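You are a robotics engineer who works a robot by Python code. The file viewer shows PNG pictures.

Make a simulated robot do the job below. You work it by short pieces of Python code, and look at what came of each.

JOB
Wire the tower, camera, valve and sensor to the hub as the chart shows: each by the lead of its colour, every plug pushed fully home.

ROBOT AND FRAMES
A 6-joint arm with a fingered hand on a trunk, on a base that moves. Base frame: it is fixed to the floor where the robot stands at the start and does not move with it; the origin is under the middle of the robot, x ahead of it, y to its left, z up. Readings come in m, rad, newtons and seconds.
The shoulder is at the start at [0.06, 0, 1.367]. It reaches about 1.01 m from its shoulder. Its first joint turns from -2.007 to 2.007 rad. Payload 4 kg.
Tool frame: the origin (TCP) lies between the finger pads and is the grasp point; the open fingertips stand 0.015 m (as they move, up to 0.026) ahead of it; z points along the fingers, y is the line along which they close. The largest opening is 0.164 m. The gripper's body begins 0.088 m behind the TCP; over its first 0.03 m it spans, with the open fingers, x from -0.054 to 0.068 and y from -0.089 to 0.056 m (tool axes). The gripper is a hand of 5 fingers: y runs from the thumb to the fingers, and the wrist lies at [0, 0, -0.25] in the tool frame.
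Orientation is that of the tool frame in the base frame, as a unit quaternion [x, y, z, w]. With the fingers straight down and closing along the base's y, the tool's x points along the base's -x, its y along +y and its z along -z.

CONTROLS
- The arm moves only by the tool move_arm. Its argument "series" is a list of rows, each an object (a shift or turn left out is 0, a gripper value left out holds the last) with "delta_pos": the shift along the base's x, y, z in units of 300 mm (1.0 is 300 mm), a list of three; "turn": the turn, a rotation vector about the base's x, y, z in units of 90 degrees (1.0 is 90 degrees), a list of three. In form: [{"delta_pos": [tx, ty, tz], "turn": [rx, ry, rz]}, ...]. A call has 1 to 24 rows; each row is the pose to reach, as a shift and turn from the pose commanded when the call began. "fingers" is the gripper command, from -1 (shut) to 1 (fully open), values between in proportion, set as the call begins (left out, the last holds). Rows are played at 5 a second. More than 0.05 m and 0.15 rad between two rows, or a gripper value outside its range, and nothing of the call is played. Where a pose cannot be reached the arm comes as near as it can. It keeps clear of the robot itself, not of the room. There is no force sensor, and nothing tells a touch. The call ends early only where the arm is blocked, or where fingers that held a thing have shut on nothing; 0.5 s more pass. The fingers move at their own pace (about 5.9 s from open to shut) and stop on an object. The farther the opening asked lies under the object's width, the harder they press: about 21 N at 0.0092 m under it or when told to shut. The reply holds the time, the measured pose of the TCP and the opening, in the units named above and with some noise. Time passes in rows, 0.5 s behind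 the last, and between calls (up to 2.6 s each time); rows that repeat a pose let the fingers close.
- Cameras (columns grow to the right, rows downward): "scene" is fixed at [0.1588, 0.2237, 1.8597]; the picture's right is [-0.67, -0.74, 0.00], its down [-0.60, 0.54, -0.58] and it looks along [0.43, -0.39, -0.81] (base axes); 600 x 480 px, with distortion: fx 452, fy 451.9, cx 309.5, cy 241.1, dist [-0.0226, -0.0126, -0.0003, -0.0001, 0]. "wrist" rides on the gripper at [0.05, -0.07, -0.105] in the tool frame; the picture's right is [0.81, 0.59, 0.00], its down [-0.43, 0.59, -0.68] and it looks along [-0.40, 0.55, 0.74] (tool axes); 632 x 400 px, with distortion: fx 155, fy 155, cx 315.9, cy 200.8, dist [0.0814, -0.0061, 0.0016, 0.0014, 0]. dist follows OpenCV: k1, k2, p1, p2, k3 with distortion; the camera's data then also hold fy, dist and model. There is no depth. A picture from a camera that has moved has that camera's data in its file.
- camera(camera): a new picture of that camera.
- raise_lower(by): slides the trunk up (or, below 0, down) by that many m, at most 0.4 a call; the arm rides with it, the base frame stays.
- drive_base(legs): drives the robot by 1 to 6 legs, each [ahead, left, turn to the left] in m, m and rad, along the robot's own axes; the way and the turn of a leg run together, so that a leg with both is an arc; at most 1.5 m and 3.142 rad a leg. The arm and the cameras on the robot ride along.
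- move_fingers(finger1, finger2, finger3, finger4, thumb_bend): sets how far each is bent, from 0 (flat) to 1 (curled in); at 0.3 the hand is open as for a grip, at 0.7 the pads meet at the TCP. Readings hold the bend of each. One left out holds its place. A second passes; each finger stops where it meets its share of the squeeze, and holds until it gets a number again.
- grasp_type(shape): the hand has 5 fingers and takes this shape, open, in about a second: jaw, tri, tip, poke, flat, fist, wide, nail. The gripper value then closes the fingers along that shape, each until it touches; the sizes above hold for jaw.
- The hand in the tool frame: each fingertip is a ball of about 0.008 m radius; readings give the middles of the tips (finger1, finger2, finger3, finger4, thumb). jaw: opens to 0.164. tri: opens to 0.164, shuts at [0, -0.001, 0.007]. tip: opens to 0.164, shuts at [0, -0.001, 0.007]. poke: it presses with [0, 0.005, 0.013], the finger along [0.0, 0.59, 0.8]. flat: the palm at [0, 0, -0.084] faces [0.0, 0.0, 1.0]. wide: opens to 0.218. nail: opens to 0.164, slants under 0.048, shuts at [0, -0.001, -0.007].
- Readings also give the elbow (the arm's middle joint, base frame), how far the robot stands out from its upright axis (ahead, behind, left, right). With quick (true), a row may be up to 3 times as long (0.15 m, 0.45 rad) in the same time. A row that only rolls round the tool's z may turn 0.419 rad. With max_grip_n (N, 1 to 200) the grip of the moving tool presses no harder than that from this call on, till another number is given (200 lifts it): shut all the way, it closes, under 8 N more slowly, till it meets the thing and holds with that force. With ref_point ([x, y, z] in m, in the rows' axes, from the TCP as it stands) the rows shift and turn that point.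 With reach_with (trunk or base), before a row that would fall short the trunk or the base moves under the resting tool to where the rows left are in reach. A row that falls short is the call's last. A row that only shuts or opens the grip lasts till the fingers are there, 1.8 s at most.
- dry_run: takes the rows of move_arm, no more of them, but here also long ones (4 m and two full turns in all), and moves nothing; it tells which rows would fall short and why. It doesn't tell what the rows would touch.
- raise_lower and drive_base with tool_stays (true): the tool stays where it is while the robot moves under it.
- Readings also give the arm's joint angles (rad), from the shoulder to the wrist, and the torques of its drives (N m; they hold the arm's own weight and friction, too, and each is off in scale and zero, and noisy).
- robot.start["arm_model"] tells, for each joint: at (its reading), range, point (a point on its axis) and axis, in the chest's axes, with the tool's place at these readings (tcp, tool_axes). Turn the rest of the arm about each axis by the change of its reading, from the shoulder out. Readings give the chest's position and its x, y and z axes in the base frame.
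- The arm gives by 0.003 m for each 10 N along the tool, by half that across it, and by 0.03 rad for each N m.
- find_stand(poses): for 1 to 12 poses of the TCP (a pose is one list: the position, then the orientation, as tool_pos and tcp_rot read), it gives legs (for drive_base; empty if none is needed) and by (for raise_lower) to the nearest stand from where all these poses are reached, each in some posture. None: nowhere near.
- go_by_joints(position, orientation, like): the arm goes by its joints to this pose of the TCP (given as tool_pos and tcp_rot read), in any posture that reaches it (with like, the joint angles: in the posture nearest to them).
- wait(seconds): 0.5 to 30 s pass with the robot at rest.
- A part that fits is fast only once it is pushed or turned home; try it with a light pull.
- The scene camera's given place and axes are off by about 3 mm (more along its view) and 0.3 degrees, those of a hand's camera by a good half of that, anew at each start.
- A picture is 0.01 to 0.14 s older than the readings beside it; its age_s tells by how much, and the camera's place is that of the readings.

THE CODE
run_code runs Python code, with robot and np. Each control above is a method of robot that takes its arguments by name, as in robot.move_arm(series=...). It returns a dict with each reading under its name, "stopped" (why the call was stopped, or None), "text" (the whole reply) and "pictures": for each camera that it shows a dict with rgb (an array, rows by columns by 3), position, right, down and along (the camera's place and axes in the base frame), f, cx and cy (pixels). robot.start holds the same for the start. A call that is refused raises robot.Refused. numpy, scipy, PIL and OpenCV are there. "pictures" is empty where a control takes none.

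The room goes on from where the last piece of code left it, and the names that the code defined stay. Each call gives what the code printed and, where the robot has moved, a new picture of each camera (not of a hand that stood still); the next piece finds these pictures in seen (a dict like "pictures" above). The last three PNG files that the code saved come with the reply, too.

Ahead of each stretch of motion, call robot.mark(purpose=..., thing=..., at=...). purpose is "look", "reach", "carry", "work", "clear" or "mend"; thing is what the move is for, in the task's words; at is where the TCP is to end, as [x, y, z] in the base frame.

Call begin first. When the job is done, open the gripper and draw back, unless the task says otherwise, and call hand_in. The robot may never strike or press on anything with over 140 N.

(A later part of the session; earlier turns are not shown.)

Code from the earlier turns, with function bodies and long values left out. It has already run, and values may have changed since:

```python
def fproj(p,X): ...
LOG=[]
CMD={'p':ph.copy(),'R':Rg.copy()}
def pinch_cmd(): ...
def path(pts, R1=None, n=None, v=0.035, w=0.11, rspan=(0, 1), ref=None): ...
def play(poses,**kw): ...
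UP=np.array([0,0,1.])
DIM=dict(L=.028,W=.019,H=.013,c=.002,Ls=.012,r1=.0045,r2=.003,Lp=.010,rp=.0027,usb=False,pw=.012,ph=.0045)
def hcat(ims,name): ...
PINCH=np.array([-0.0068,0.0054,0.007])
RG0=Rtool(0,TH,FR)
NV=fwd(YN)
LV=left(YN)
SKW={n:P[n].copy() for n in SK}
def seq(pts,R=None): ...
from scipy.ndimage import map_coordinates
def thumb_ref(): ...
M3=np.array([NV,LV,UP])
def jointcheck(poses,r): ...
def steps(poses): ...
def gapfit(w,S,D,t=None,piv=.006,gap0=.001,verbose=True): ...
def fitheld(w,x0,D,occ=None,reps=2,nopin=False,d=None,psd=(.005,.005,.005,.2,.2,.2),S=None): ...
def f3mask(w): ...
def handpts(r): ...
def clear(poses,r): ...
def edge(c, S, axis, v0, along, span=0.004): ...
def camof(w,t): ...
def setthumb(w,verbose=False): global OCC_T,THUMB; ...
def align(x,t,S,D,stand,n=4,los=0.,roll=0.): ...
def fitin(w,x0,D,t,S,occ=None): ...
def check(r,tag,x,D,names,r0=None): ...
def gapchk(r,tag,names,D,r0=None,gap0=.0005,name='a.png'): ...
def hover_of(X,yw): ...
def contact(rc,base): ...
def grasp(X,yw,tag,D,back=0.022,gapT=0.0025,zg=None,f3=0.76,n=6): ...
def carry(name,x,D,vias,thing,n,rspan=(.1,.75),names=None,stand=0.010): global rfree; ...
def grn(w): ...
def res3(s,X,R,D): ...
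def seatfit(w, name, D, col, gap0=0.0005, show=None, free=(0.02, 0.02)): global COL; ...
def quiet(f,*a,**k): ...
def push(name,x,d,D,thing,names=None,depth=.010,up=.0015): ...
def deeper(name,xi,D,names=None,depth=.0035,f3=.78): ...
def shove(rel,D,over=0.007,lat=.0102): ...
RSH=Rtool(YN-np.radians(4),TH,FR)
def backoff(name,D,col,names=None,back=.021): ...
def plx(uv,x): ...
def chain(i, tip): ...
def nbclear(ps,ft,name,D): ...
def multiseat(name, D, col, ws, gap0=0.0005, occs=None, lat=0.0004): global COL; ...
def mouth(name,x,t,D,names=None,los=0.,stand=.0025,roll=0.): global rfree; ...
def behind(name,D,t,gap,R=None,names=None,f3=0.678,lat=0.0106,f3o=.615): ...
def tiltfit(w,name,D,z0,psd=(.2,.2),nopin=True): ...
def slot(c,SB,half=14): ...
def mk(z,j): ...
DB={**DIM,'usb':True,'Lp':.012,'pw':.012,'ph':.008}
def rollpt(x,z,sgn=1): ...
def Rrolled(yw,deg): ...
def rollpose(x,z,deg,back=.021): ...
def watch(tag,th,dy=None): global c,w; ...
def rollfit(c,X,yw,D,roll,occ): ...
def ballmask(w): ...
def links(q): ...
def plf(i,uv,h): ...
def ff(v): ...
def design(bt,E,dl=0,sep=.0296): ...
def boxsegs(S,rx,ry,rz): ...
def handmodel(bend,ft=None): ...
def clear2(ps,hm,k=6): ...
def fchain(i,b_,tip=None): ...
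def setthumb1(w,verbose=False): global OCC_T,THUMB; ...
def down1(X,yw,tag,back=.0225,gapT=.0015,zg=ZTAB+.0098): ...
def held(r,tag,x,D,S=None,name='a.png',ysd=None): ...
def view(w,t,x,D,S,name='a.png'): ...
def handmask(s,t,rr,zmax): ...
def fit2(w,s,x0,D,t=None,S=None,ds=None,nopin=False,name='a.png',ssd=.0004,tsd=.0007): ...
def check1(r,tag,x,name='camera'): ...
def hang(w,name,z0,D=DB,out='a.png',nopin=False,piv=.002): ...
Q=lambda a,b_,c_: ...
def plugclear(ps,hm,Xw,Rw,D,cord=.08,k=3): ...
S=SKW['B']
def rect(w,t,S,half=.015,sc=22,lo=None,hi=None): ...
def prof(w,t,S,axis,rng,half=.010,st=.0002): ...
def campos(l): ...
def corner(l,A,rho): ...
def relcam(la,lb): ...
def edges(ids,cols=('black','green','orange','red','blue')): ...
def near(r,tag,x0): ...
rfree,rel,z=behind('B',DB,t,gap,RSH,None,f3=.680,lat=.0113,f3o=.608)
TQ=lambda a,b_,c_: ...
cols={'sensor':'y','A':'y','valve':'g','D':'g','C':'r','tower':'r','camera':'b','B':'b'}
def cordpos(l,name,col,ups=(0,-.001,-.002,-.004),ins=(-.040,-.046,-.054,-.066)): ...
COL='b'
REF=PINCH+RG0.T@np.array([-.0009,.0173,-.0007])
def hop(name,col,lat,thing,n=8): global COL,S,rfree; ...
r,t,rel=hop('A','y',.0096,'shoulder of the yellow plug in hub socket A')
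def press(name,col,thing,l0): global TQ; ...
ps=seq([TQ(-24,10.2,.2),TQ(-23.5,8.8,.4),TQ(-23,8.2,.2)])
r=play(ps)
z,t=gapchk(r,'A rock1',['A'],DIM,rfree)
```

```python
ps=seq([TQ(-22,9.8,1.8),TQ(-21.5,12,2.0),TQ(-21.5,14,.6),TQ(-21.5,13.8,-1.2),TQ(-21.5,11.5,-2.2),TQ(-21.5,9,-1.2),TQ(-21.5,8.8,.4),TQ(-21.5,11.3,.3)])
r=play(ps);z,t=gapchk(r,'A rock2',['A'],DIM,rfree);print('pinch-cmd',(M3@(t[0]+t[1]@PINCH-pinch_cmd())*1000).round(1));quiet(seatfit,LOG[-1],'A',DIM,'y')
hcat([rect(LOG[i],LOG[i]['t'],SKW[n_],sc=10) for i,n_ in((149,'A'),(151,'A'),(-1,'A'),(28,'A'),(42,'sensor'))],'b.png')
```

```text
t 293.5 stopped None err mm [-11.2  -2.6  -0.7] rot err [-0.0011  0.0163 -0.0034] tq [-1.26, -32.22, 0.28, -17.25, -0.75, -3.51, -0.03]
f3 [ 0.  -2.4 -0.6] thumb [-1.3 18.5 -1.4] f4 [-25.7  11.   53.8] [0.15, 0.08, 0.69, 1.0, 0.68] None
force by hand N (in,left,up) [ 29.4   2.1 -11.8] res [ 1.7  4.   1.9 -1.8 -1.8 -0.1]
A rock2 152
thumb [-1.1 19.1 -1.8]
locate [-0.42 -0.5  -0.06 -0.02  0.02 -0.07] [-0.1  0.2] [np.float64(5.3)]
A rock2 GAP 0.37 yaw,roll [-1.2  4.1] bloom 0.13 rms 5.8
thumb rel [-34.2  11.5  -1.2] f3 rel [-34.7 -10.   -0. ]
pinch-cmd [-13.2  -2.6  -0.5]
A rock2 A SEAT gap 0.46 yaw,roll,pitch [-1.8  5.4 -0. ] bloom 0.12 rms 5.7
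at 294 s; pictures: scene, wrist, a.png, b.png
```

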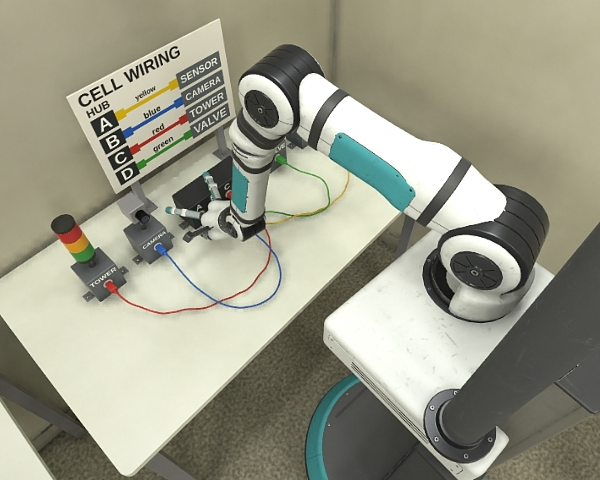

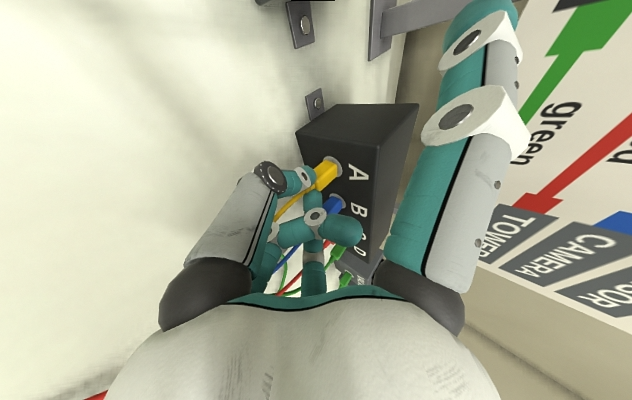

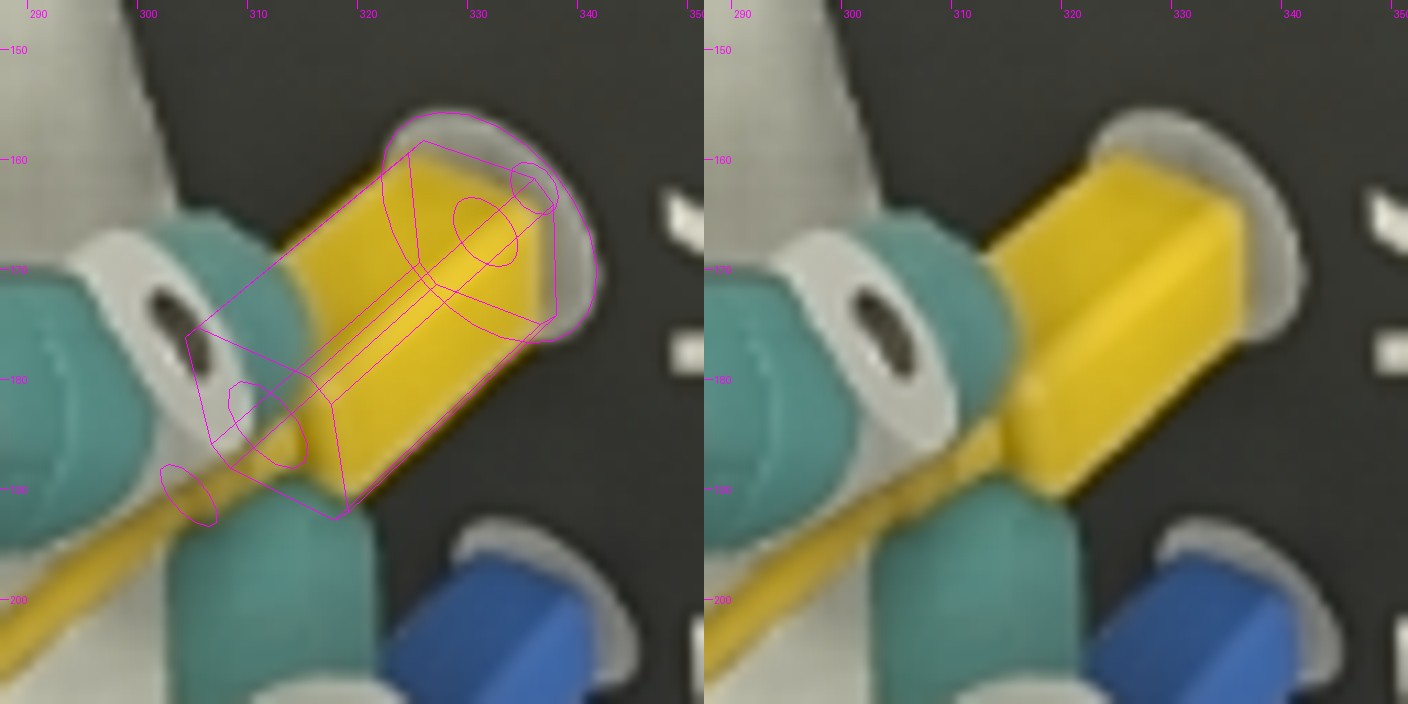

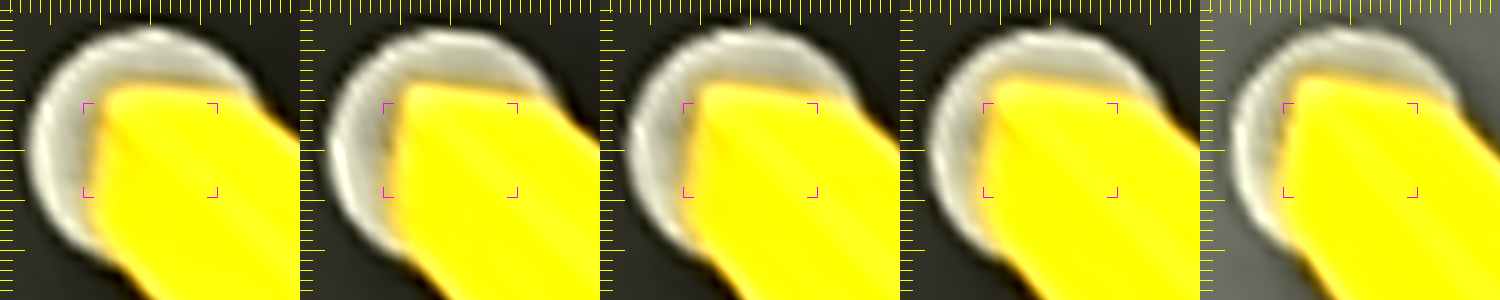

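```python
def edgegap(l,name,col,t=None):
    t=l['t'] if t is None else t;S_=SKW[name];c=camof(l,t);im=l['rgb'].astype(np.float32);R_,G_,B_=im[...,0],im[...,1],im[...,2];Y_=im.mean(-1)
    sc={'y':(R_+G_)/2-B_,'r':R_-(G_+B_)/2,'g':G_-(R_+B_)/2,'b':B_-(R_+G_)/2}[col]
    def samp(I,P): return map_coordinates(I,fproj(c,P.reshape(-1,3)).T[::-1],order=3).reshape(P.shape[:-1])
    # ring centre from its outer edge
    an=np.radians(np.arange(-25,116,5.));rs=np.arange(.0105,.015,.0001);dirs=np.cos(an)[:,None]*LV+np.sin(an)[:,None]*UP;V=samp(Y_,S_+rs[None,:,None]*dirs[:,None])
    g_=-np.diff(V,axis=1).clip(None,0)**1;g_=g_**3;re=(g_*(rs[1:]-.00005)).sum(1)/g_.sum(1);cc=np.linalg.lstsq(np.c_[np.cos(an),np.sin(an)],re-.0121,rcond=None)[0]
    cp=M3@(c['position']-S_);out=[]
    for k,(a1,a2) in enumerate(((LV,UP),(UP,LV))):
        ds=np.arange(.001,.0115,.0001);os_=np.linspace(-.003,.002,11);v=samp(sc,S_+ds[None,:,None]*a1+os_[:,None,None]*a2).mean(0);h=(v[:12].mean()+v[-12:].mean())/2;e=ds[np.argmax(v<h)]-cc[k];out.append(e*1000)
    print(l['tag'].ljust(15),name.ljust(6),'left,top',np.round(out,2),'mean',round(np.mean(out),2),'ring',(cc*1000).round(2),'slope',(cp[1:]/-cp[0]).round(2))
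for i,n_ in ((28,'A'),(29,'A'),(31,'A'),(149,'A'),(150,'A'),(151,'A'),(152,'A'),(41,'sensor'),(42,'sensor'),(57,'valve'),(58,'valve'),(67,'D'),(68,'D'),(70,'D'),(71,'D'),(80,'C'),(81,'C'),(92,'tower'),(93,'tower'),(122,'camera'),(123,'camera'),(147,'B'),(148,'B')): edgegap(LOG[i],n_,cols[n_])
```

```text
A shoulder2     A      left,top [6.38 6.3 ] mean 6.34 ring [ 0.02 -0.  ] slope [0.88 0.87]
A shoulder3     A      left,top [6.   6.59] mean 6.29 ring [-0.   -0.09] slope [0.89 0.88]
A free          A      left,top [4.9  5.85] mean 5.38 ring [-0.    0.05] slope [0.85 0.83]
A behind3       A      left,top [5.18 6.  ] mean 5.59 ring [0.02 0.  ] slope [0.79 0.78]
A pressed       A      left,top [5.42 5.44] mean 5.43 ring [-0.02 -0.04] slope [0.9  0.86]
A rock1         A      left,top [5.35 6.  ] mean 5.68 ring [ 0.05 -0.  ] slope [0.9  0.88]
A rock2         A      left,top [5.62 5.9 ] mean 5.76 ring [0.08 0.1 ] slope [0.9  0.88]
sensor home2    sensor left,top [6.28 6.19] mean 6.23 ring [-0.08  0.21] slope [0.86 1.04]
sensor free     sensor left,top [6.57 6.4 ] mean 6.49 ring [-0.17  0.1 ] slope [0.77 0.91]
valve home      valve  left,top [5.79 5.76] mean 5.78 ring [ 0.01 -0.06] slope [0.86 0.95]
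valve free      valve  left,top [6.03 6.24] mean 6.13 ring [-0.03  0.06] slope [0.77 0.85]
D home          D      left,top [6.13 6.4 ] mean 6.27 ring [0.07 0.1 ] slope [0.88 0.87]
D free          D      left,top [4.85 6.13] mean 5.49 ring [-0.05  0.17] slope [0.8 0.8]
D reset2        D      left,top [5.56 6.53] mean 6.04 ring [0.04 0.07] slope [0.79 0.8 ]
D free2         D      left,top [5.57 6.77] mean 6.17 ring [0.03 0.13] slope [0.76 0.78]
C straight      C      left,top [6.16 6.24] mean 6.2 ring [-0.06  0.06] slope [0.98 0.94]
C free          C      left,top [5.28 6.46] mean 5.87 ring [0.02 0.04] slope [0.8  0.77]
tower home      tower  left,top [6.32 6.24] mean 6.28 ring [-0.12  0.06] slope [0.91 0.87]
tower free      tower  left,top [6.22 6.83] mean 6.53 ring [-0.02 -0.03] slope [0.81 0.78]
camera home     camera left,top [5.98 5.59] mean 5.78 ring [0.02 0.21] slope [0.94 0.94]
camera free     camera left,top [6.15 6.37] mean 6.26 ring [0.05 0.13] slope [0.81 0.79]
B again2        B      left,top [6.01 6.03] mean 6.02 ring [0.09 0.07] slope [0.93 0.88]
B free          B      left,top [6.08 6.66] mean 6.37 ring [0.12 0.04] slope [0.8  0.79]
at 294 s; pictures: none, as the robot has not moved
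```

```python
ps=seq([TQ(-23,10.2,1.8),TQ(-22.5,9.8,3.2),TQ(-21.5,10.2,3.8)])
r=play(ps);z,t=gapchk(r,'A rock3',['A'],DIM,rfree);print('pinch-cmd',(M3@(t[0]+t[1]@PINCH-pinch_cmd())*1000).round(1));quiet(seatfit,LOG[-1],'A',DIM,'y');edgegap(LOG[-1],'A','y')
```

```text
t 294.3 stopped None err mm [-11.2  -2.2  -1.8] rot err [-0.0033  0.0176 -0.0044] tq [-1.15, -33.18, -0.06, -17.23, -0.66, -3.87, 0.09]
f3 [ 0.  -2.4 -0.6] thumb [-1.3 18.5 -1.4] f4 [-25.7  11.   53.8] [0.15, 0.08, 0.69, 1.0, 0.68] None
force by hand N (in,left,up) [27.6  1.6 -8.5] res [ 2.   3.6  1.9 -2.  -1.6 -2.5]
A rock3 153
thumb [-1.  19.3 -1.9]
locate [-0.23 -0.48  0.15 -0.02 -0.01 -0.07] [0.  0.2] [np.float64(4.6)]
A rock3 GAP -0.18 yaw,roll [0.3 4.8] bloom 0.16 rms 5.7
thumb rel [-33.6  11.3   0.1] f3 rel [-34.1 -10.3   1.4]
pinch-cmd [-12.6  -1.8  -2.5]
A rock3 A SEAT gap 0.27 yaw,roll,pitch [-1.2  4.8 -1.6] bloom 0.1 rms 5.7
A rock3         A      left,top [5.89 6.21] mean 6.05 ring [0.01 0.09] slope [0.91 0.9 ]
at 294 s; pictures: scene, wrist, a.png
```

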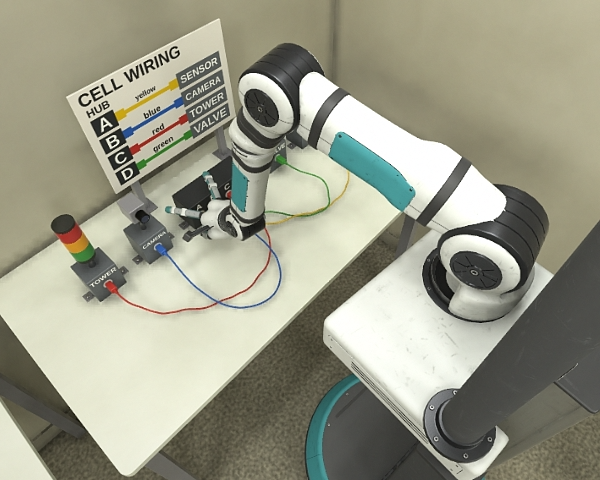

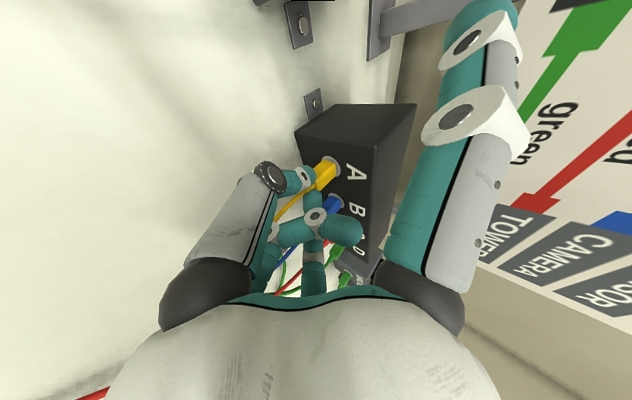

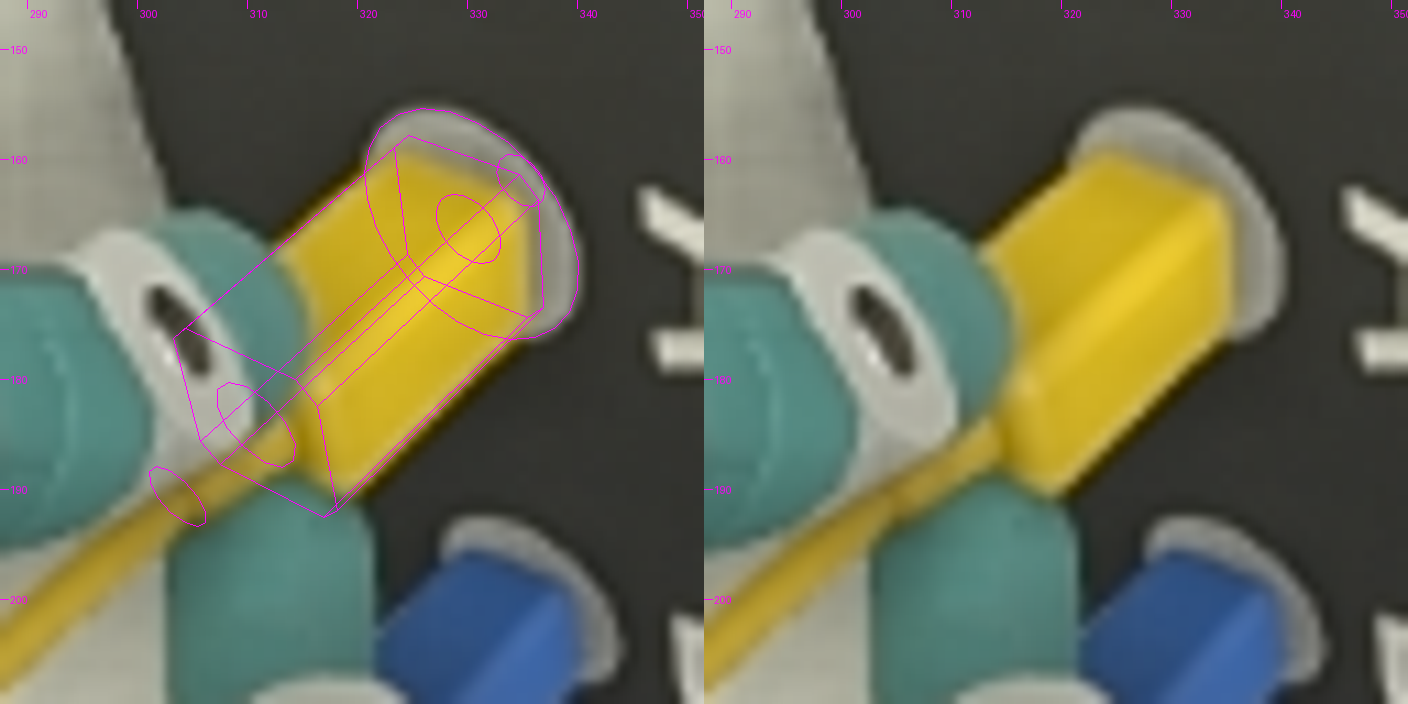

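```python
ps=seq([TQ(-25,9.6,2.4),TQ(-30,9.5,1.2),TQ(-37,9.4,.2),TQ(-46,8.8,0)]);robot.mark(purpose='clear',thing='yellow plug in hub socket A',at=ps[-1][0].tolist())
r=play(ps);z,t=gapchk(r,'A free2',['A'],DIM,rfree);quiet(seatfit,LOG[-1],'A',DIM,'y');edgegap(LOG[-1],'A','y');o=multiseat('B',DB,'b',LOG[-1:]);setthumb(LOG[-1])
```

```text
t 295.6 stopped None err mm [0.2 0.6 1. ] rot err [-0.0004  0.0003 -0.0012] tq [0.75, -23.04, 0.22, -4.02, 0.19, -0.91, -0.01]
f3 [ 2.1 -7.1  2.7] thumb [-0.4 13.3  1.2] f4 [-25.7  11.   53.8] [0.15, 0.08, 0.66, 1.0, 0.7] None
force by hand N (in,left,up) [ 2.3 -0.9 -2.8] res [-1.7 -0.2 -0.7  1.1  0.2  0.9]
A free2 154
thumb [-0.3 14.2  0.9]
locate [ 0.47 -0.01  0.66  0.01 -0.15 -0.01] [ 0.3 -0. ] [np.float64(3.7)]
A free2 GAP 0.48 yaw,roll [1.9 8. ] bloom 0.28 rms 4.6
thumb rel [-45.7   6.7   2.9] f3 rel [-44.8 -14.7   4.7]
A free2 A SEAT gap 0.53 yaw,roll,pitch [ 1.8  7.7 -0.8] bloom 0.27 rms 4.6
A free2         A      left,top [5.52 6.68] mean 6.1 ring [-0.12 -0.08] slope [0.8  0.78]
B ['A free2'] gap -0.31 yaw,roll,pitch [-0.8 -0.5  0.1] left,up [-0.06  0.07] bloom 0.25 rms 2.9
thumb [-0.3 14.2  0.9]
at 296 s; pictures: scene, wrist, a.png
```

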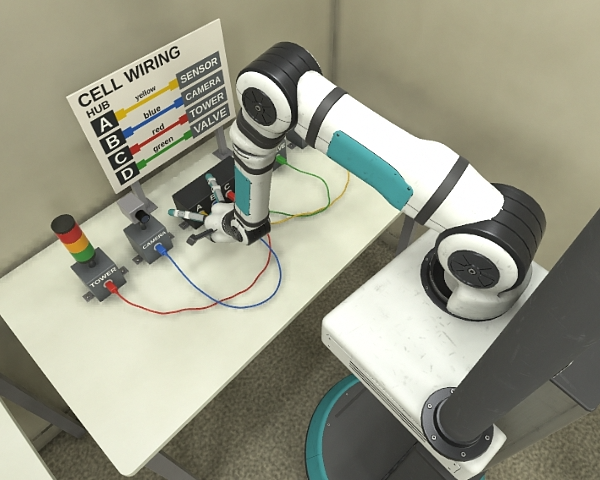

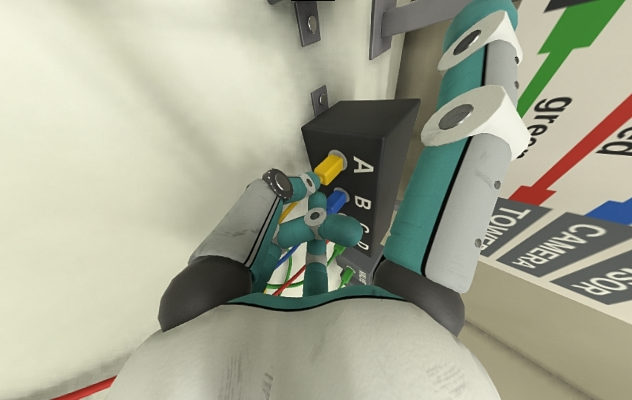

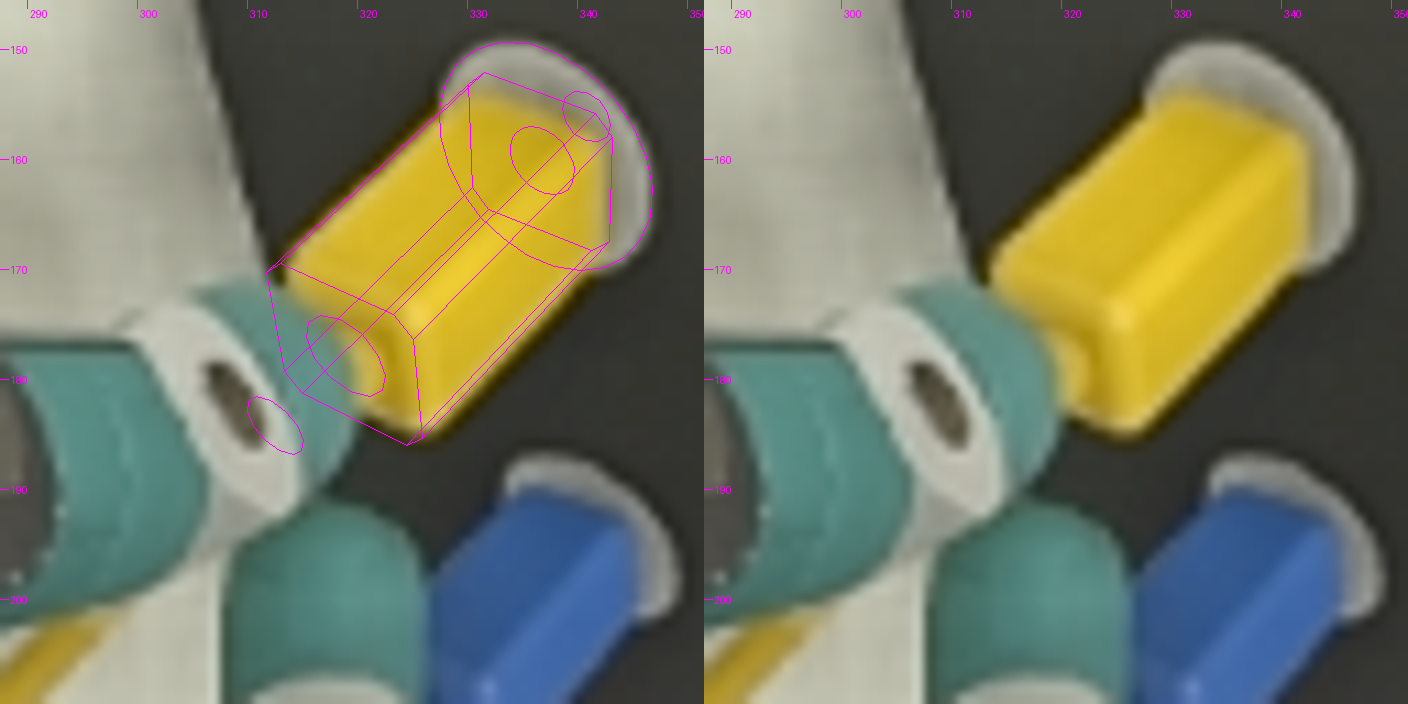

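```python
r=robot.wait(seconds=1.0);COL='y'
z,t=gapchk(r,'A free3',['A'],DIM);quiet(seatfit,LOG[-1],'A',DIM,'y');edgegap(LOG[-1],'A','y');o=multiseat('A',DIM,'y',LOG[-1:],lat=.0001);o=multiseat('sensor',DIM,'y',[LOG[42]],lat=.0001);setthumb(LOG[-1])
```

```text
f3 [ 1.1 -4.4  1.1] thumb [-0.6 17.1 -0.3] f4 [-25.7  11.   53.8] [0.15, 0.08, 0.68, 1.0, 0.69] None
A free3 155
thumb [-0.6 17.1 -0.9]
locate [ 0.79  0.05  1.05  0.02 -0.23 -0.01] [ 0.4 -0. ] [np.float64(2.6)]
A free3 GAP 0.74 yaw,roll [1.5 7.8] bloom 0.25 rms 4.5
thumb rel [-46.3   9.    0.8] f3 rel [-46.2 -12.6   2.8]
A free3 A SEAT gap 0.77 yaw,roll,pitch [ 1.1  7.3 -0.7] bloom 0.25 rms 4.4
A free3         A      left,top [5.64 6.49] mean 6.06 ring [-0.24 -0.09] slope [0.79 0.78]
A ['A free3'] gap 0.98 yaw,roll,pitch [ 0.6  8.1 -1.1] left,up [-0.03  0.04] bloom 0.23 rms 4.4
sensor ['sensor free'] gap -0.18 yaw,roll,pitch [-0.6 10.1 -0.2] left,up [-0.04  0.02] bloom 0.08 rms 4.5
thumb [-0.6 17.1 -0.9]
at 297 s; pictures: scene, wrist, a.png
```

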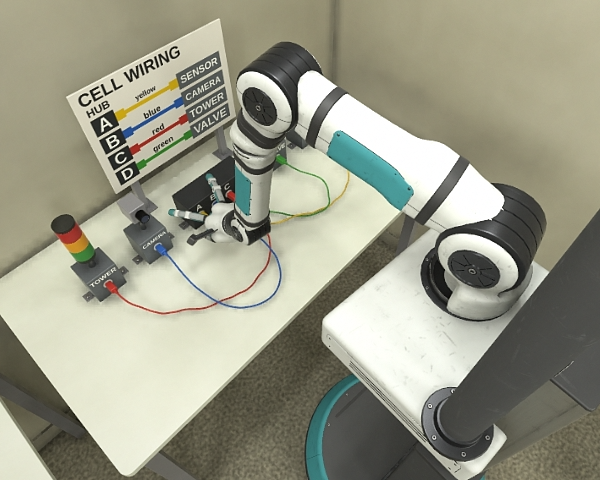

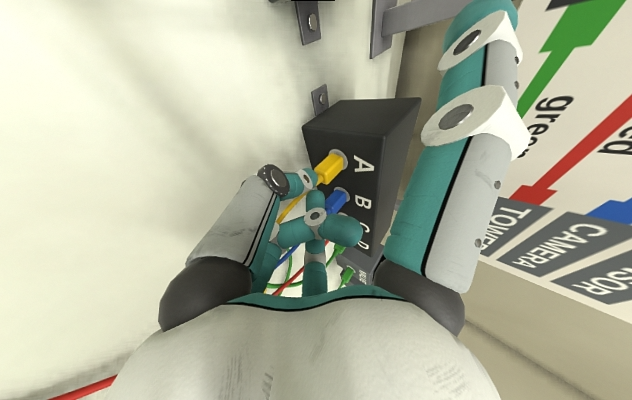

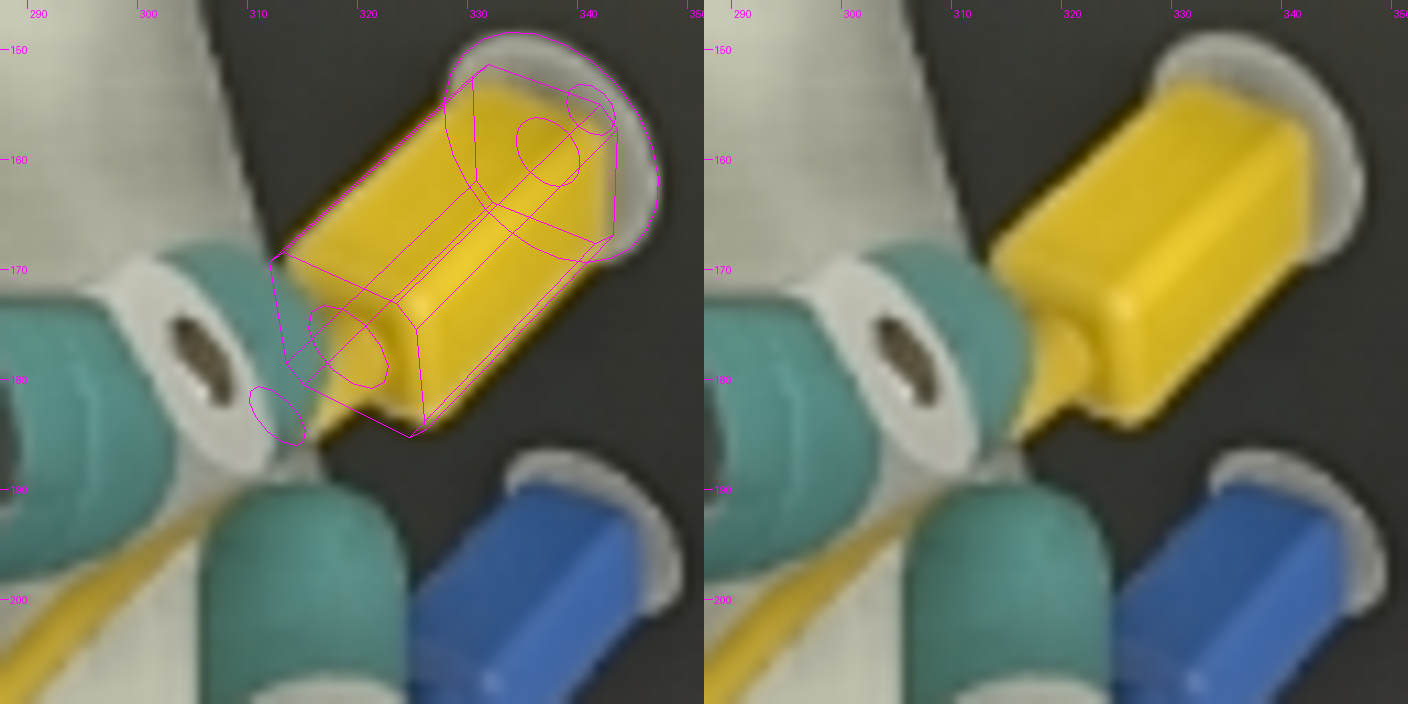

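```python
def tap(name,col,thing,l0,lend):
    ps=seq([TQ(-40,l0,-.5),TQ(-35,(l0+11)/2,0),TQ(-30,11,1.1),TQ(-25.5,11.6,2.0),TQ(-22.5,12,2.6),TQ(-22,10.2,2.7),TQ(-25.5,10.4,2.0),TQ(-31,10.6,1.0),TQ(-38,10.6,0),TQ(-46,lend,0)])
    robot.mark(purpose='work',thing=thing,at=(ps[5][0]-.012*NV).tolist());r_=play(ps)
    z,t=gapchk(r_,name+' tapped',[name],DIM);quiet(seatfit,LOG[-1],name,DIM,col);edgegap(LOG[-1],name,col);multiseat(name,DIM,col,LOG[-1:],lat=.0001);setthumb(LOG[-1]);return r_,t
r,t=tap('A','y','yellow plug home in hub socket A',10.2,10.)
```

```text
t 299.0 stopped None err mm [ 1.1 -0.2  0.2] rot err [-0.0017  0.0022  0.0004] tq [0.22, -24.0, 0.26, -3.53, 0.0, -1.07, 0.09]
f3 [ 0.7 -4.7  2.4] thumb [-0.4 17.9 -1.4] f4 [-25.7  11.   53.8] [0.15, 0.08, 0.68, 1.0, 0.7] None
A tapped 156
thumb [-0.1 17.2 -1.3]
locate [-0.59 -1.07  0.15 -0.03 -0.01 -0.2 ] [-0.   0.4] [np.float64(6.2)]
A tapped GAP -0.14 yaw,roll [0.2 8. ] bloom 0.19 rms 4.8
thumb rel [-44.6   9.9  -0.4] f3 rel [-45.4 -11.9   3.3]
A tapped A SEAT gap 0.25 yaw,roll,pitch [-0.6  8.6 -1.1] bloom 0.2 rms 4.8
A tapped        A      left,top [6.11 6.66] mean 6.38 ring [0.09 0.04] slope [0.8  0.78]
A ['A tapped'] gap 0.49 yaw,roll,pitch [-0.9  8.2 -1.4] left,up [ 0.05 -0.  ] bloom 0.16 rms 4.7
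thumb [-0.1 17.2 -1.3]
at 299 s; pictures: scene, wrist, a.png
```

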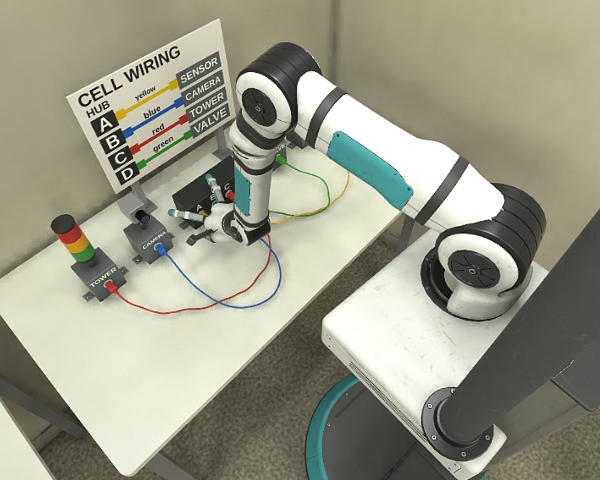

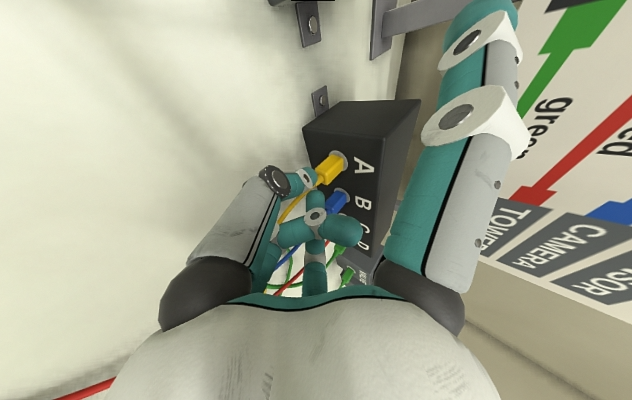

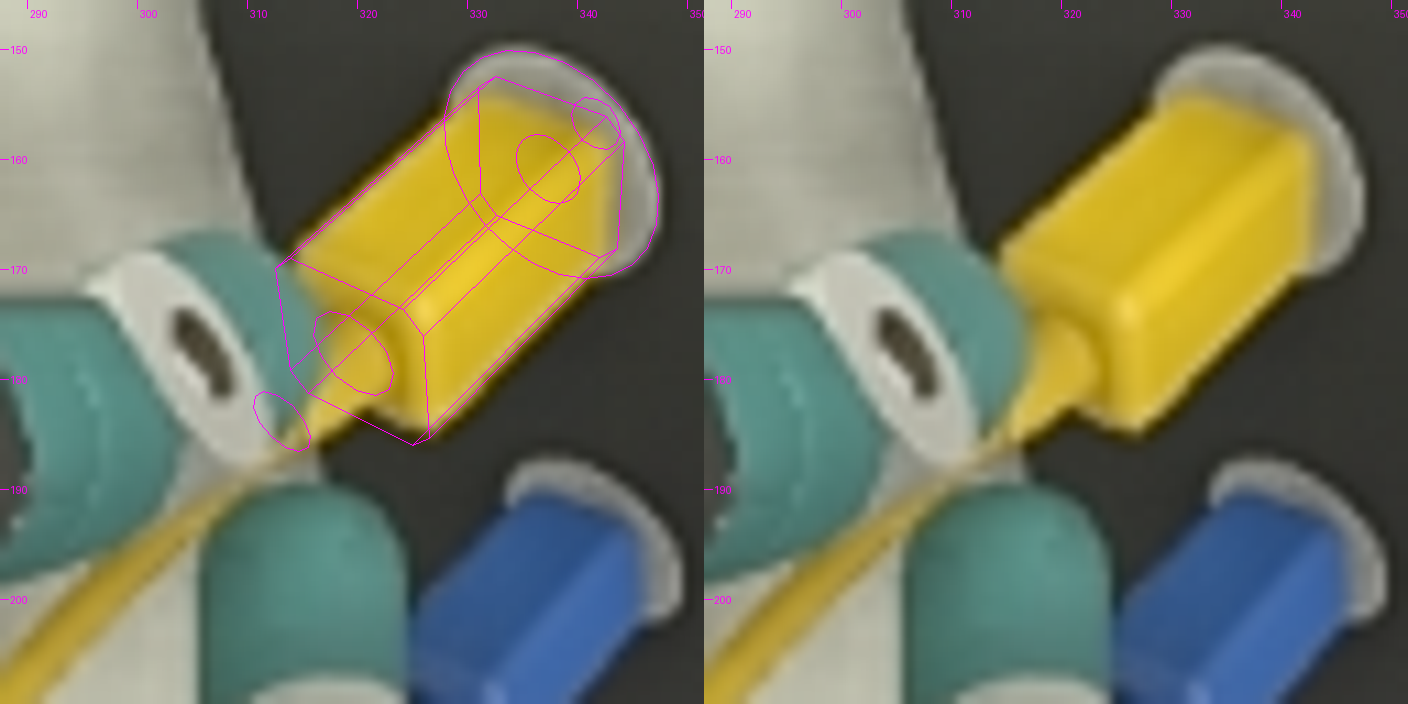

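```python
r,t,rel=hop('C','r',.0094,'shoulder of the red plug in hub socket C',n=10);edgegap(LOG[-1],'C','r')
o=multiseat('B',DB,'b',LOG[-1:],lat=.0001);o=multiseat('A',DIM,'y',LOG[-1:],lat=.0001);o=multiseat('D',DIM,'g',LOG[-1:],lat=.0001);setthumb(LOG[-1]);COL='r'
```

```text
10 rows; max step 0.016 1.7342859419847618e-18
clear [('f1.0', 'hub', 16.1), ('f1.1', 'hub', 28.0), ('th.0', 'hub', 36.0)]
clear [('f1.0', 'hub', 16.1), ('th.0', 'hub', 24.0), ('f3.0', 'hub', 24.4)]
t 301.4 stopped None err mm [-0.4  0.7 -1.1] rot err [-0.0017  0.0022  0.0004] tq [-0.12, -24.36, 0.07, -4.06, 0.13, -1.05, 0.03]
f3 [ 1.3 -4.1  1.5] thumb [ 0.2 17.5 -0.2] f4 [-25.7  11.   53.8] [0.15, 0.08, 0.68, 1.0, 0.69] None
C behind3 157
thumb [-0.8 17.5 -1. ]
locate [ 0.15 -0.52  0.68 -0.   -0.14 -0.1 ] [0.2 0.2] [np.float64(3.9)]
C behind3 GAP 0.69 yaw,roll [1.8 5.9] bloom 0.17 rms 3.3
thumb rel [-45.6   9.3  -0.4] f3 rel [-45.1 -12.4   2.1]
C behind3 C SEAT gap 0.72 yaw,roll,pitch [ 2.   6.4 -0.6] bloom 0.19 rms 3.3
C behind3 C [(-40, -4.6, 2.4), (-46, -4.6, 2.8), (-54, -4.6, 4.0), (-66, -5.3, 5.4)]
C behind3       C      left,top [5.43 6.35] mean 5.89 ring [-0.03 -0.05] slope [0.79 0.77]
B ['C behind3'] gap 0.09 yaw,roll,pitch [ 0.2  1.  -0.3] left,up [-0.07  0.02] bloom 0.12 rms 3.8
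A ['C behind3'] gap -0.1 yaw,roll,pitch [0.5 6.9 1. ] left,up [ 0.05 -0.  ] bloom 0.02 rms 6.0
D ['C behind3'] gap 0.46 yaw,roll,pitch [ 1.4 13.8 -0.6] left,up [-0. -0.] bloom 0.15 rms 3.5
thumb [-0.8 17.5 -1. ]
at 301 s; pictures: scene, wrist, a.png
```

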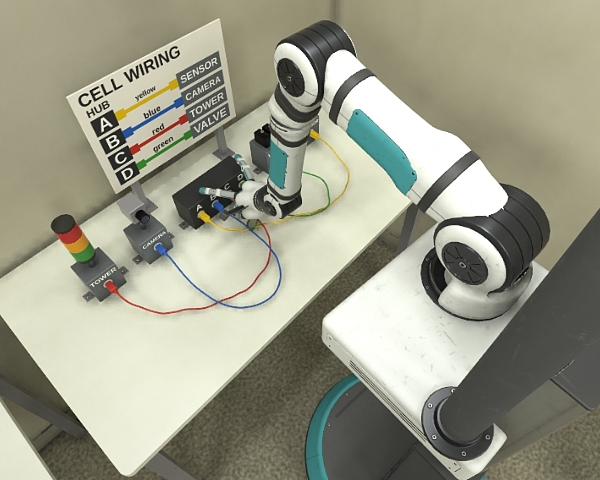

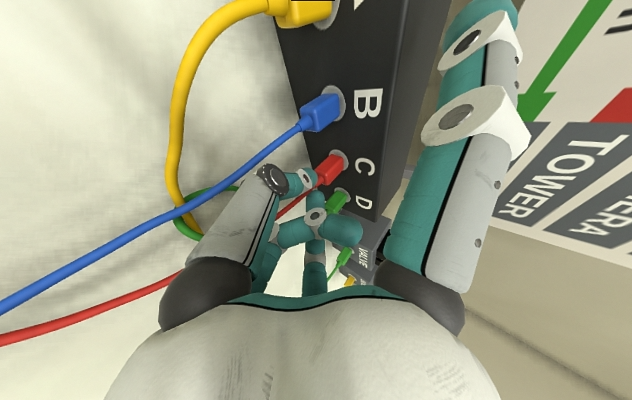

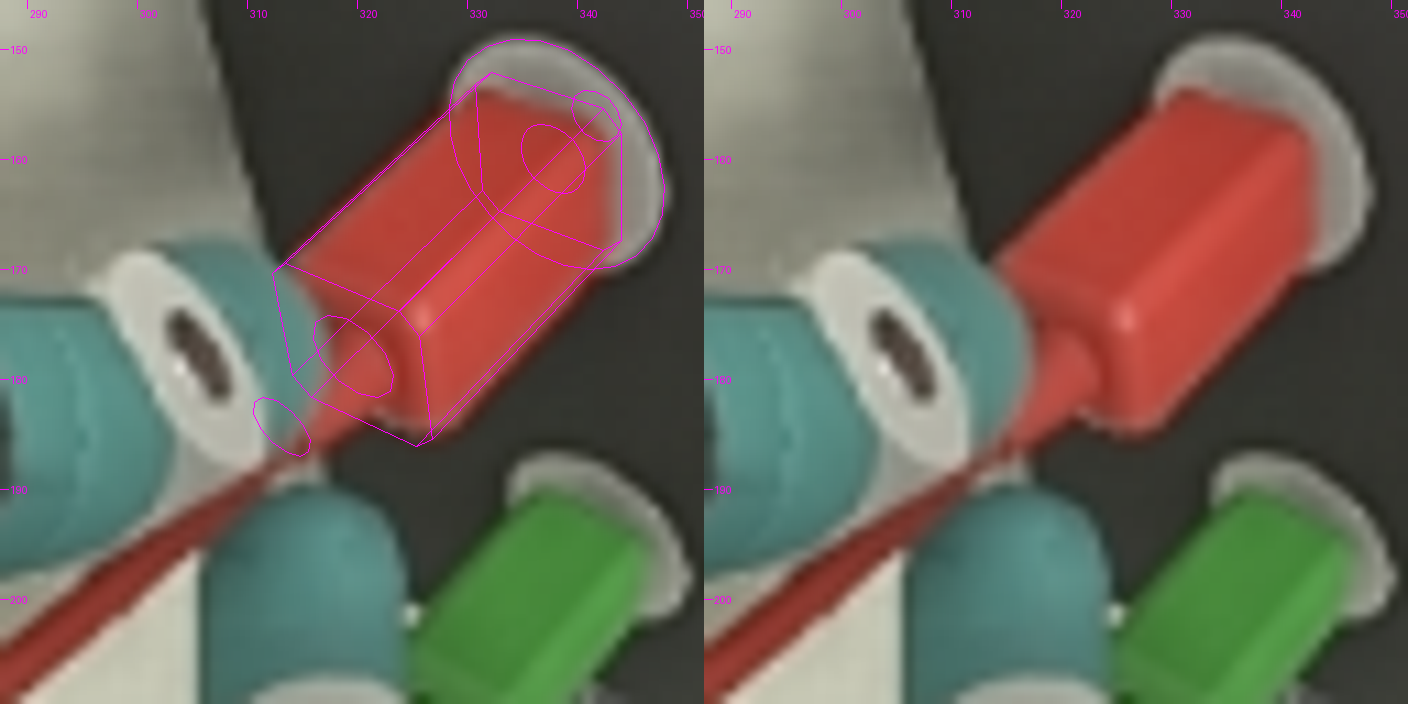

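```python
def setTQ():
    global TQ
    b0=pinch_cmd();r0=rel.copy();TQ=lambda a,b_,c_:b0+M3.T@(np.array([a,b_,c_])/1000-r0)
setTQ();r,t=tap('C','r','red plug home in hub socket C',10.,10.3)
```

```text
t 303.9 stopped None err mm [ 1.   1.  -0.2] rot err [-0.0017  0.0022  0.0004] tq [0.48, -23.17, 0.31, -3.54, 0.12, -0.89, 0.08]
f3 [ 1.3 -6.4  2.3] thumb [ 0.4 16.8 -1.1] f4 [-25.7  11.   53.8] [0.15, 0.08, 0.67, 1.0, 0.7] None
C tapped 158
thumb [-0.1 16.4 -0.8]
locate [-0.1  -0.82  0.6  -0.02 -0.11 -0.16] [0.2 0.3] [np.float64(4.3)]
C tapped GAP -0.04 yaw,roll [0.5 6.6] bloom 0.19 rms 3.2
thumb rel [-44.7   9.3   0.9] f3 rel [-45.  -13.6   4.1]
C tapped C SEAT gap -0.08 yaw,roll,pitch [ 0.4  7.2 -0.2] bloom 0.18 rms 3.2
C tapped        C      left,top [6.28 6.74] mean 6.51 ring [ 0.02 -0.04] slope [0.8  0.78]
C ['C tapped'] gap -0.21 yaw,roll,pitch [0.8 6.2 0.2] left,up [-0.02  0.02] bloom 0.19 rms 3.3
thumb [-0.1 16.4 -0.8]
at 304 s; pictures: scene, wrist, a.png
```

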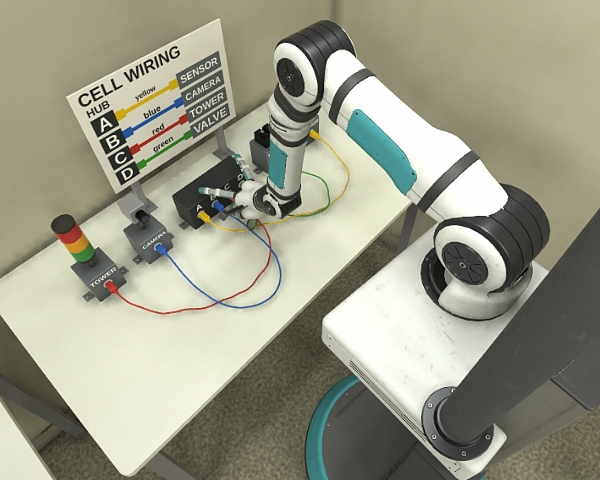

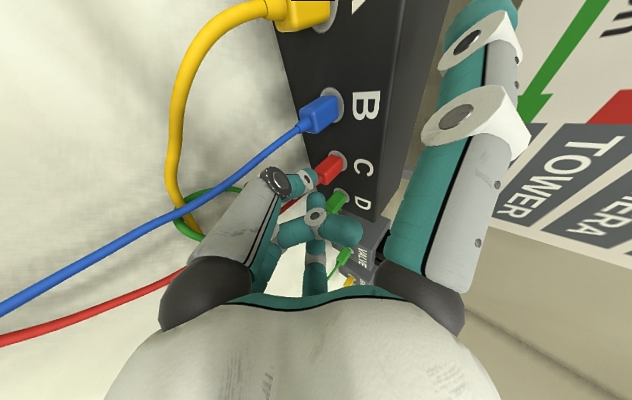

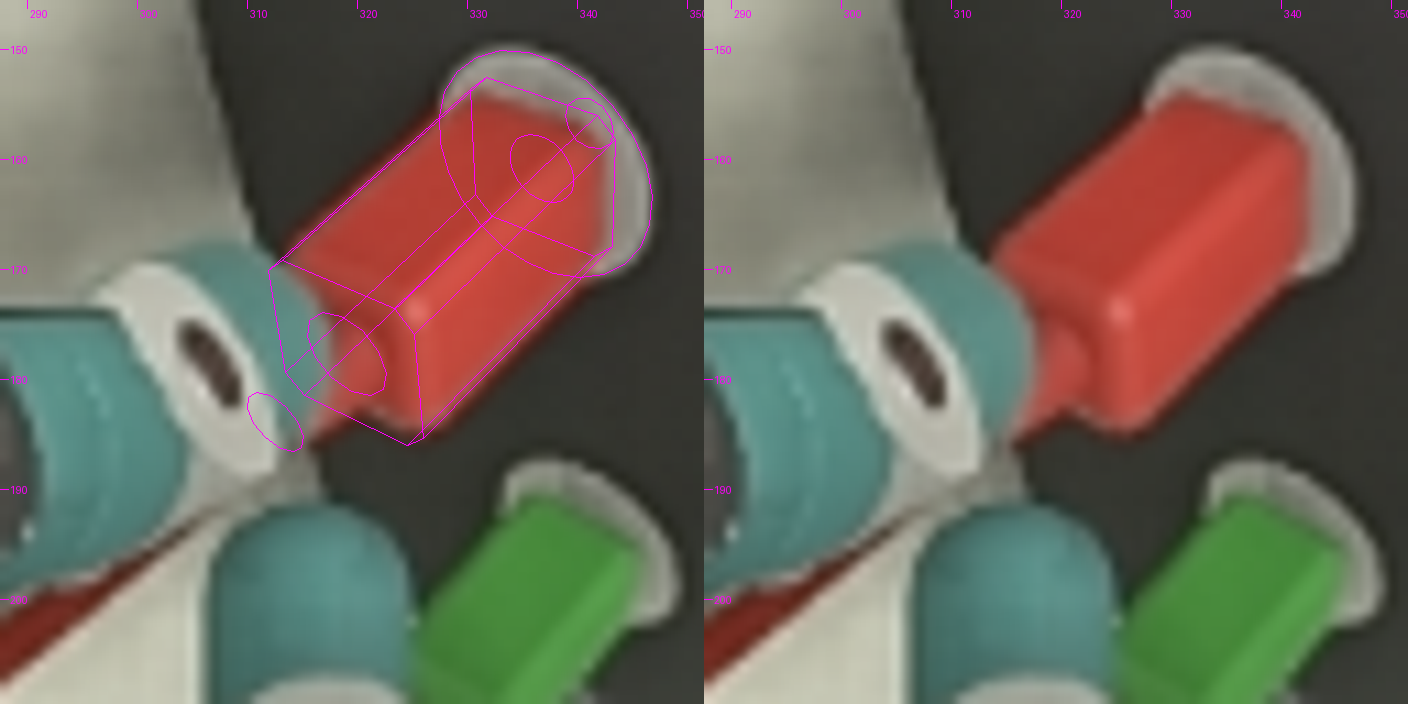

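```python
r,t,rel=hop('D','g',.0103,'shoulder of the green plug in hub socket D',n=8);edgegap(LOG[-1],'D','g')
o=multiseat('C',DIM,'r',LOG[-1:],lat=.0001);o=multiseat('B',DB,'b',LOG[-1:],lat=.0001);setthumb(LOG[-1]);COL='g'
```

```text
8 rows; max step 0.013 1.7342859419847562e-18
clear [('f1.0', 'hub', 16.1), ('f1.1', 'hub', 28.0), ('th.0', 'hub', 35.2)]
clear [('f1.0', 'hub', 16.1), ('th.0', 'hub', 23.2), ('f3.0', 'hub', 24.0)]
t 305.9 stopped None err mm [ 1.7  0.2 -0.9] rot err [-0.0003  0.0011 -0.0016] tq [-0.24, -24.37, 0.09, -4.7, 0.26, -0.92, 0.04]
f3 [ 1.2 -4.1  1.1] thumb [-1.8 16.7 -0.4] f4 [-25.7  11.   53.8] [0.15, 0.08, 0.68, 1.0, 0.69] None
D behind3 159
thumb [-0.9 17.1 -0.6]
locate [-0.37 -0.75  0.16 -0.02 -0.02 -0.13] [-0.   0.3] [np.float64(5.3)]
D behind3 GAP 1.05 yaw,roll [-0.9 14.6] bloom 0.04 rms 4.2
thumb rel [-44.3   9.1  -0.3] f3 rel [-43.7 -12.3   1.3]
D behind3 D SEAT gap 0.3 yaw,roll,pitch [ 0.5 14.3  1.6] bloom 0.05 rms 4.2
D behind3 D [None, None, None, None]
D behind3       D      left,top [5.54 6.23] mean 5.88 ring [ 0.06 -0.03] slope [0.8  0.78]
C ['D behind3'] gap -0.08 yaw,roll,pitch [-0.1  7.2 -0.6] left,up [-0.03 -0.  ] bloom 0.08 rms 3.7
B ['D behind3'] gap -0.35 yaw,roll,pitch [0.3 0.1 0.2] left,up [-0. -0.] bloom -0.03 rms 5.3
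thumb [-0.9 17.1 -0.6]
at 306 s; pictures: scene, wrist, a.png
```

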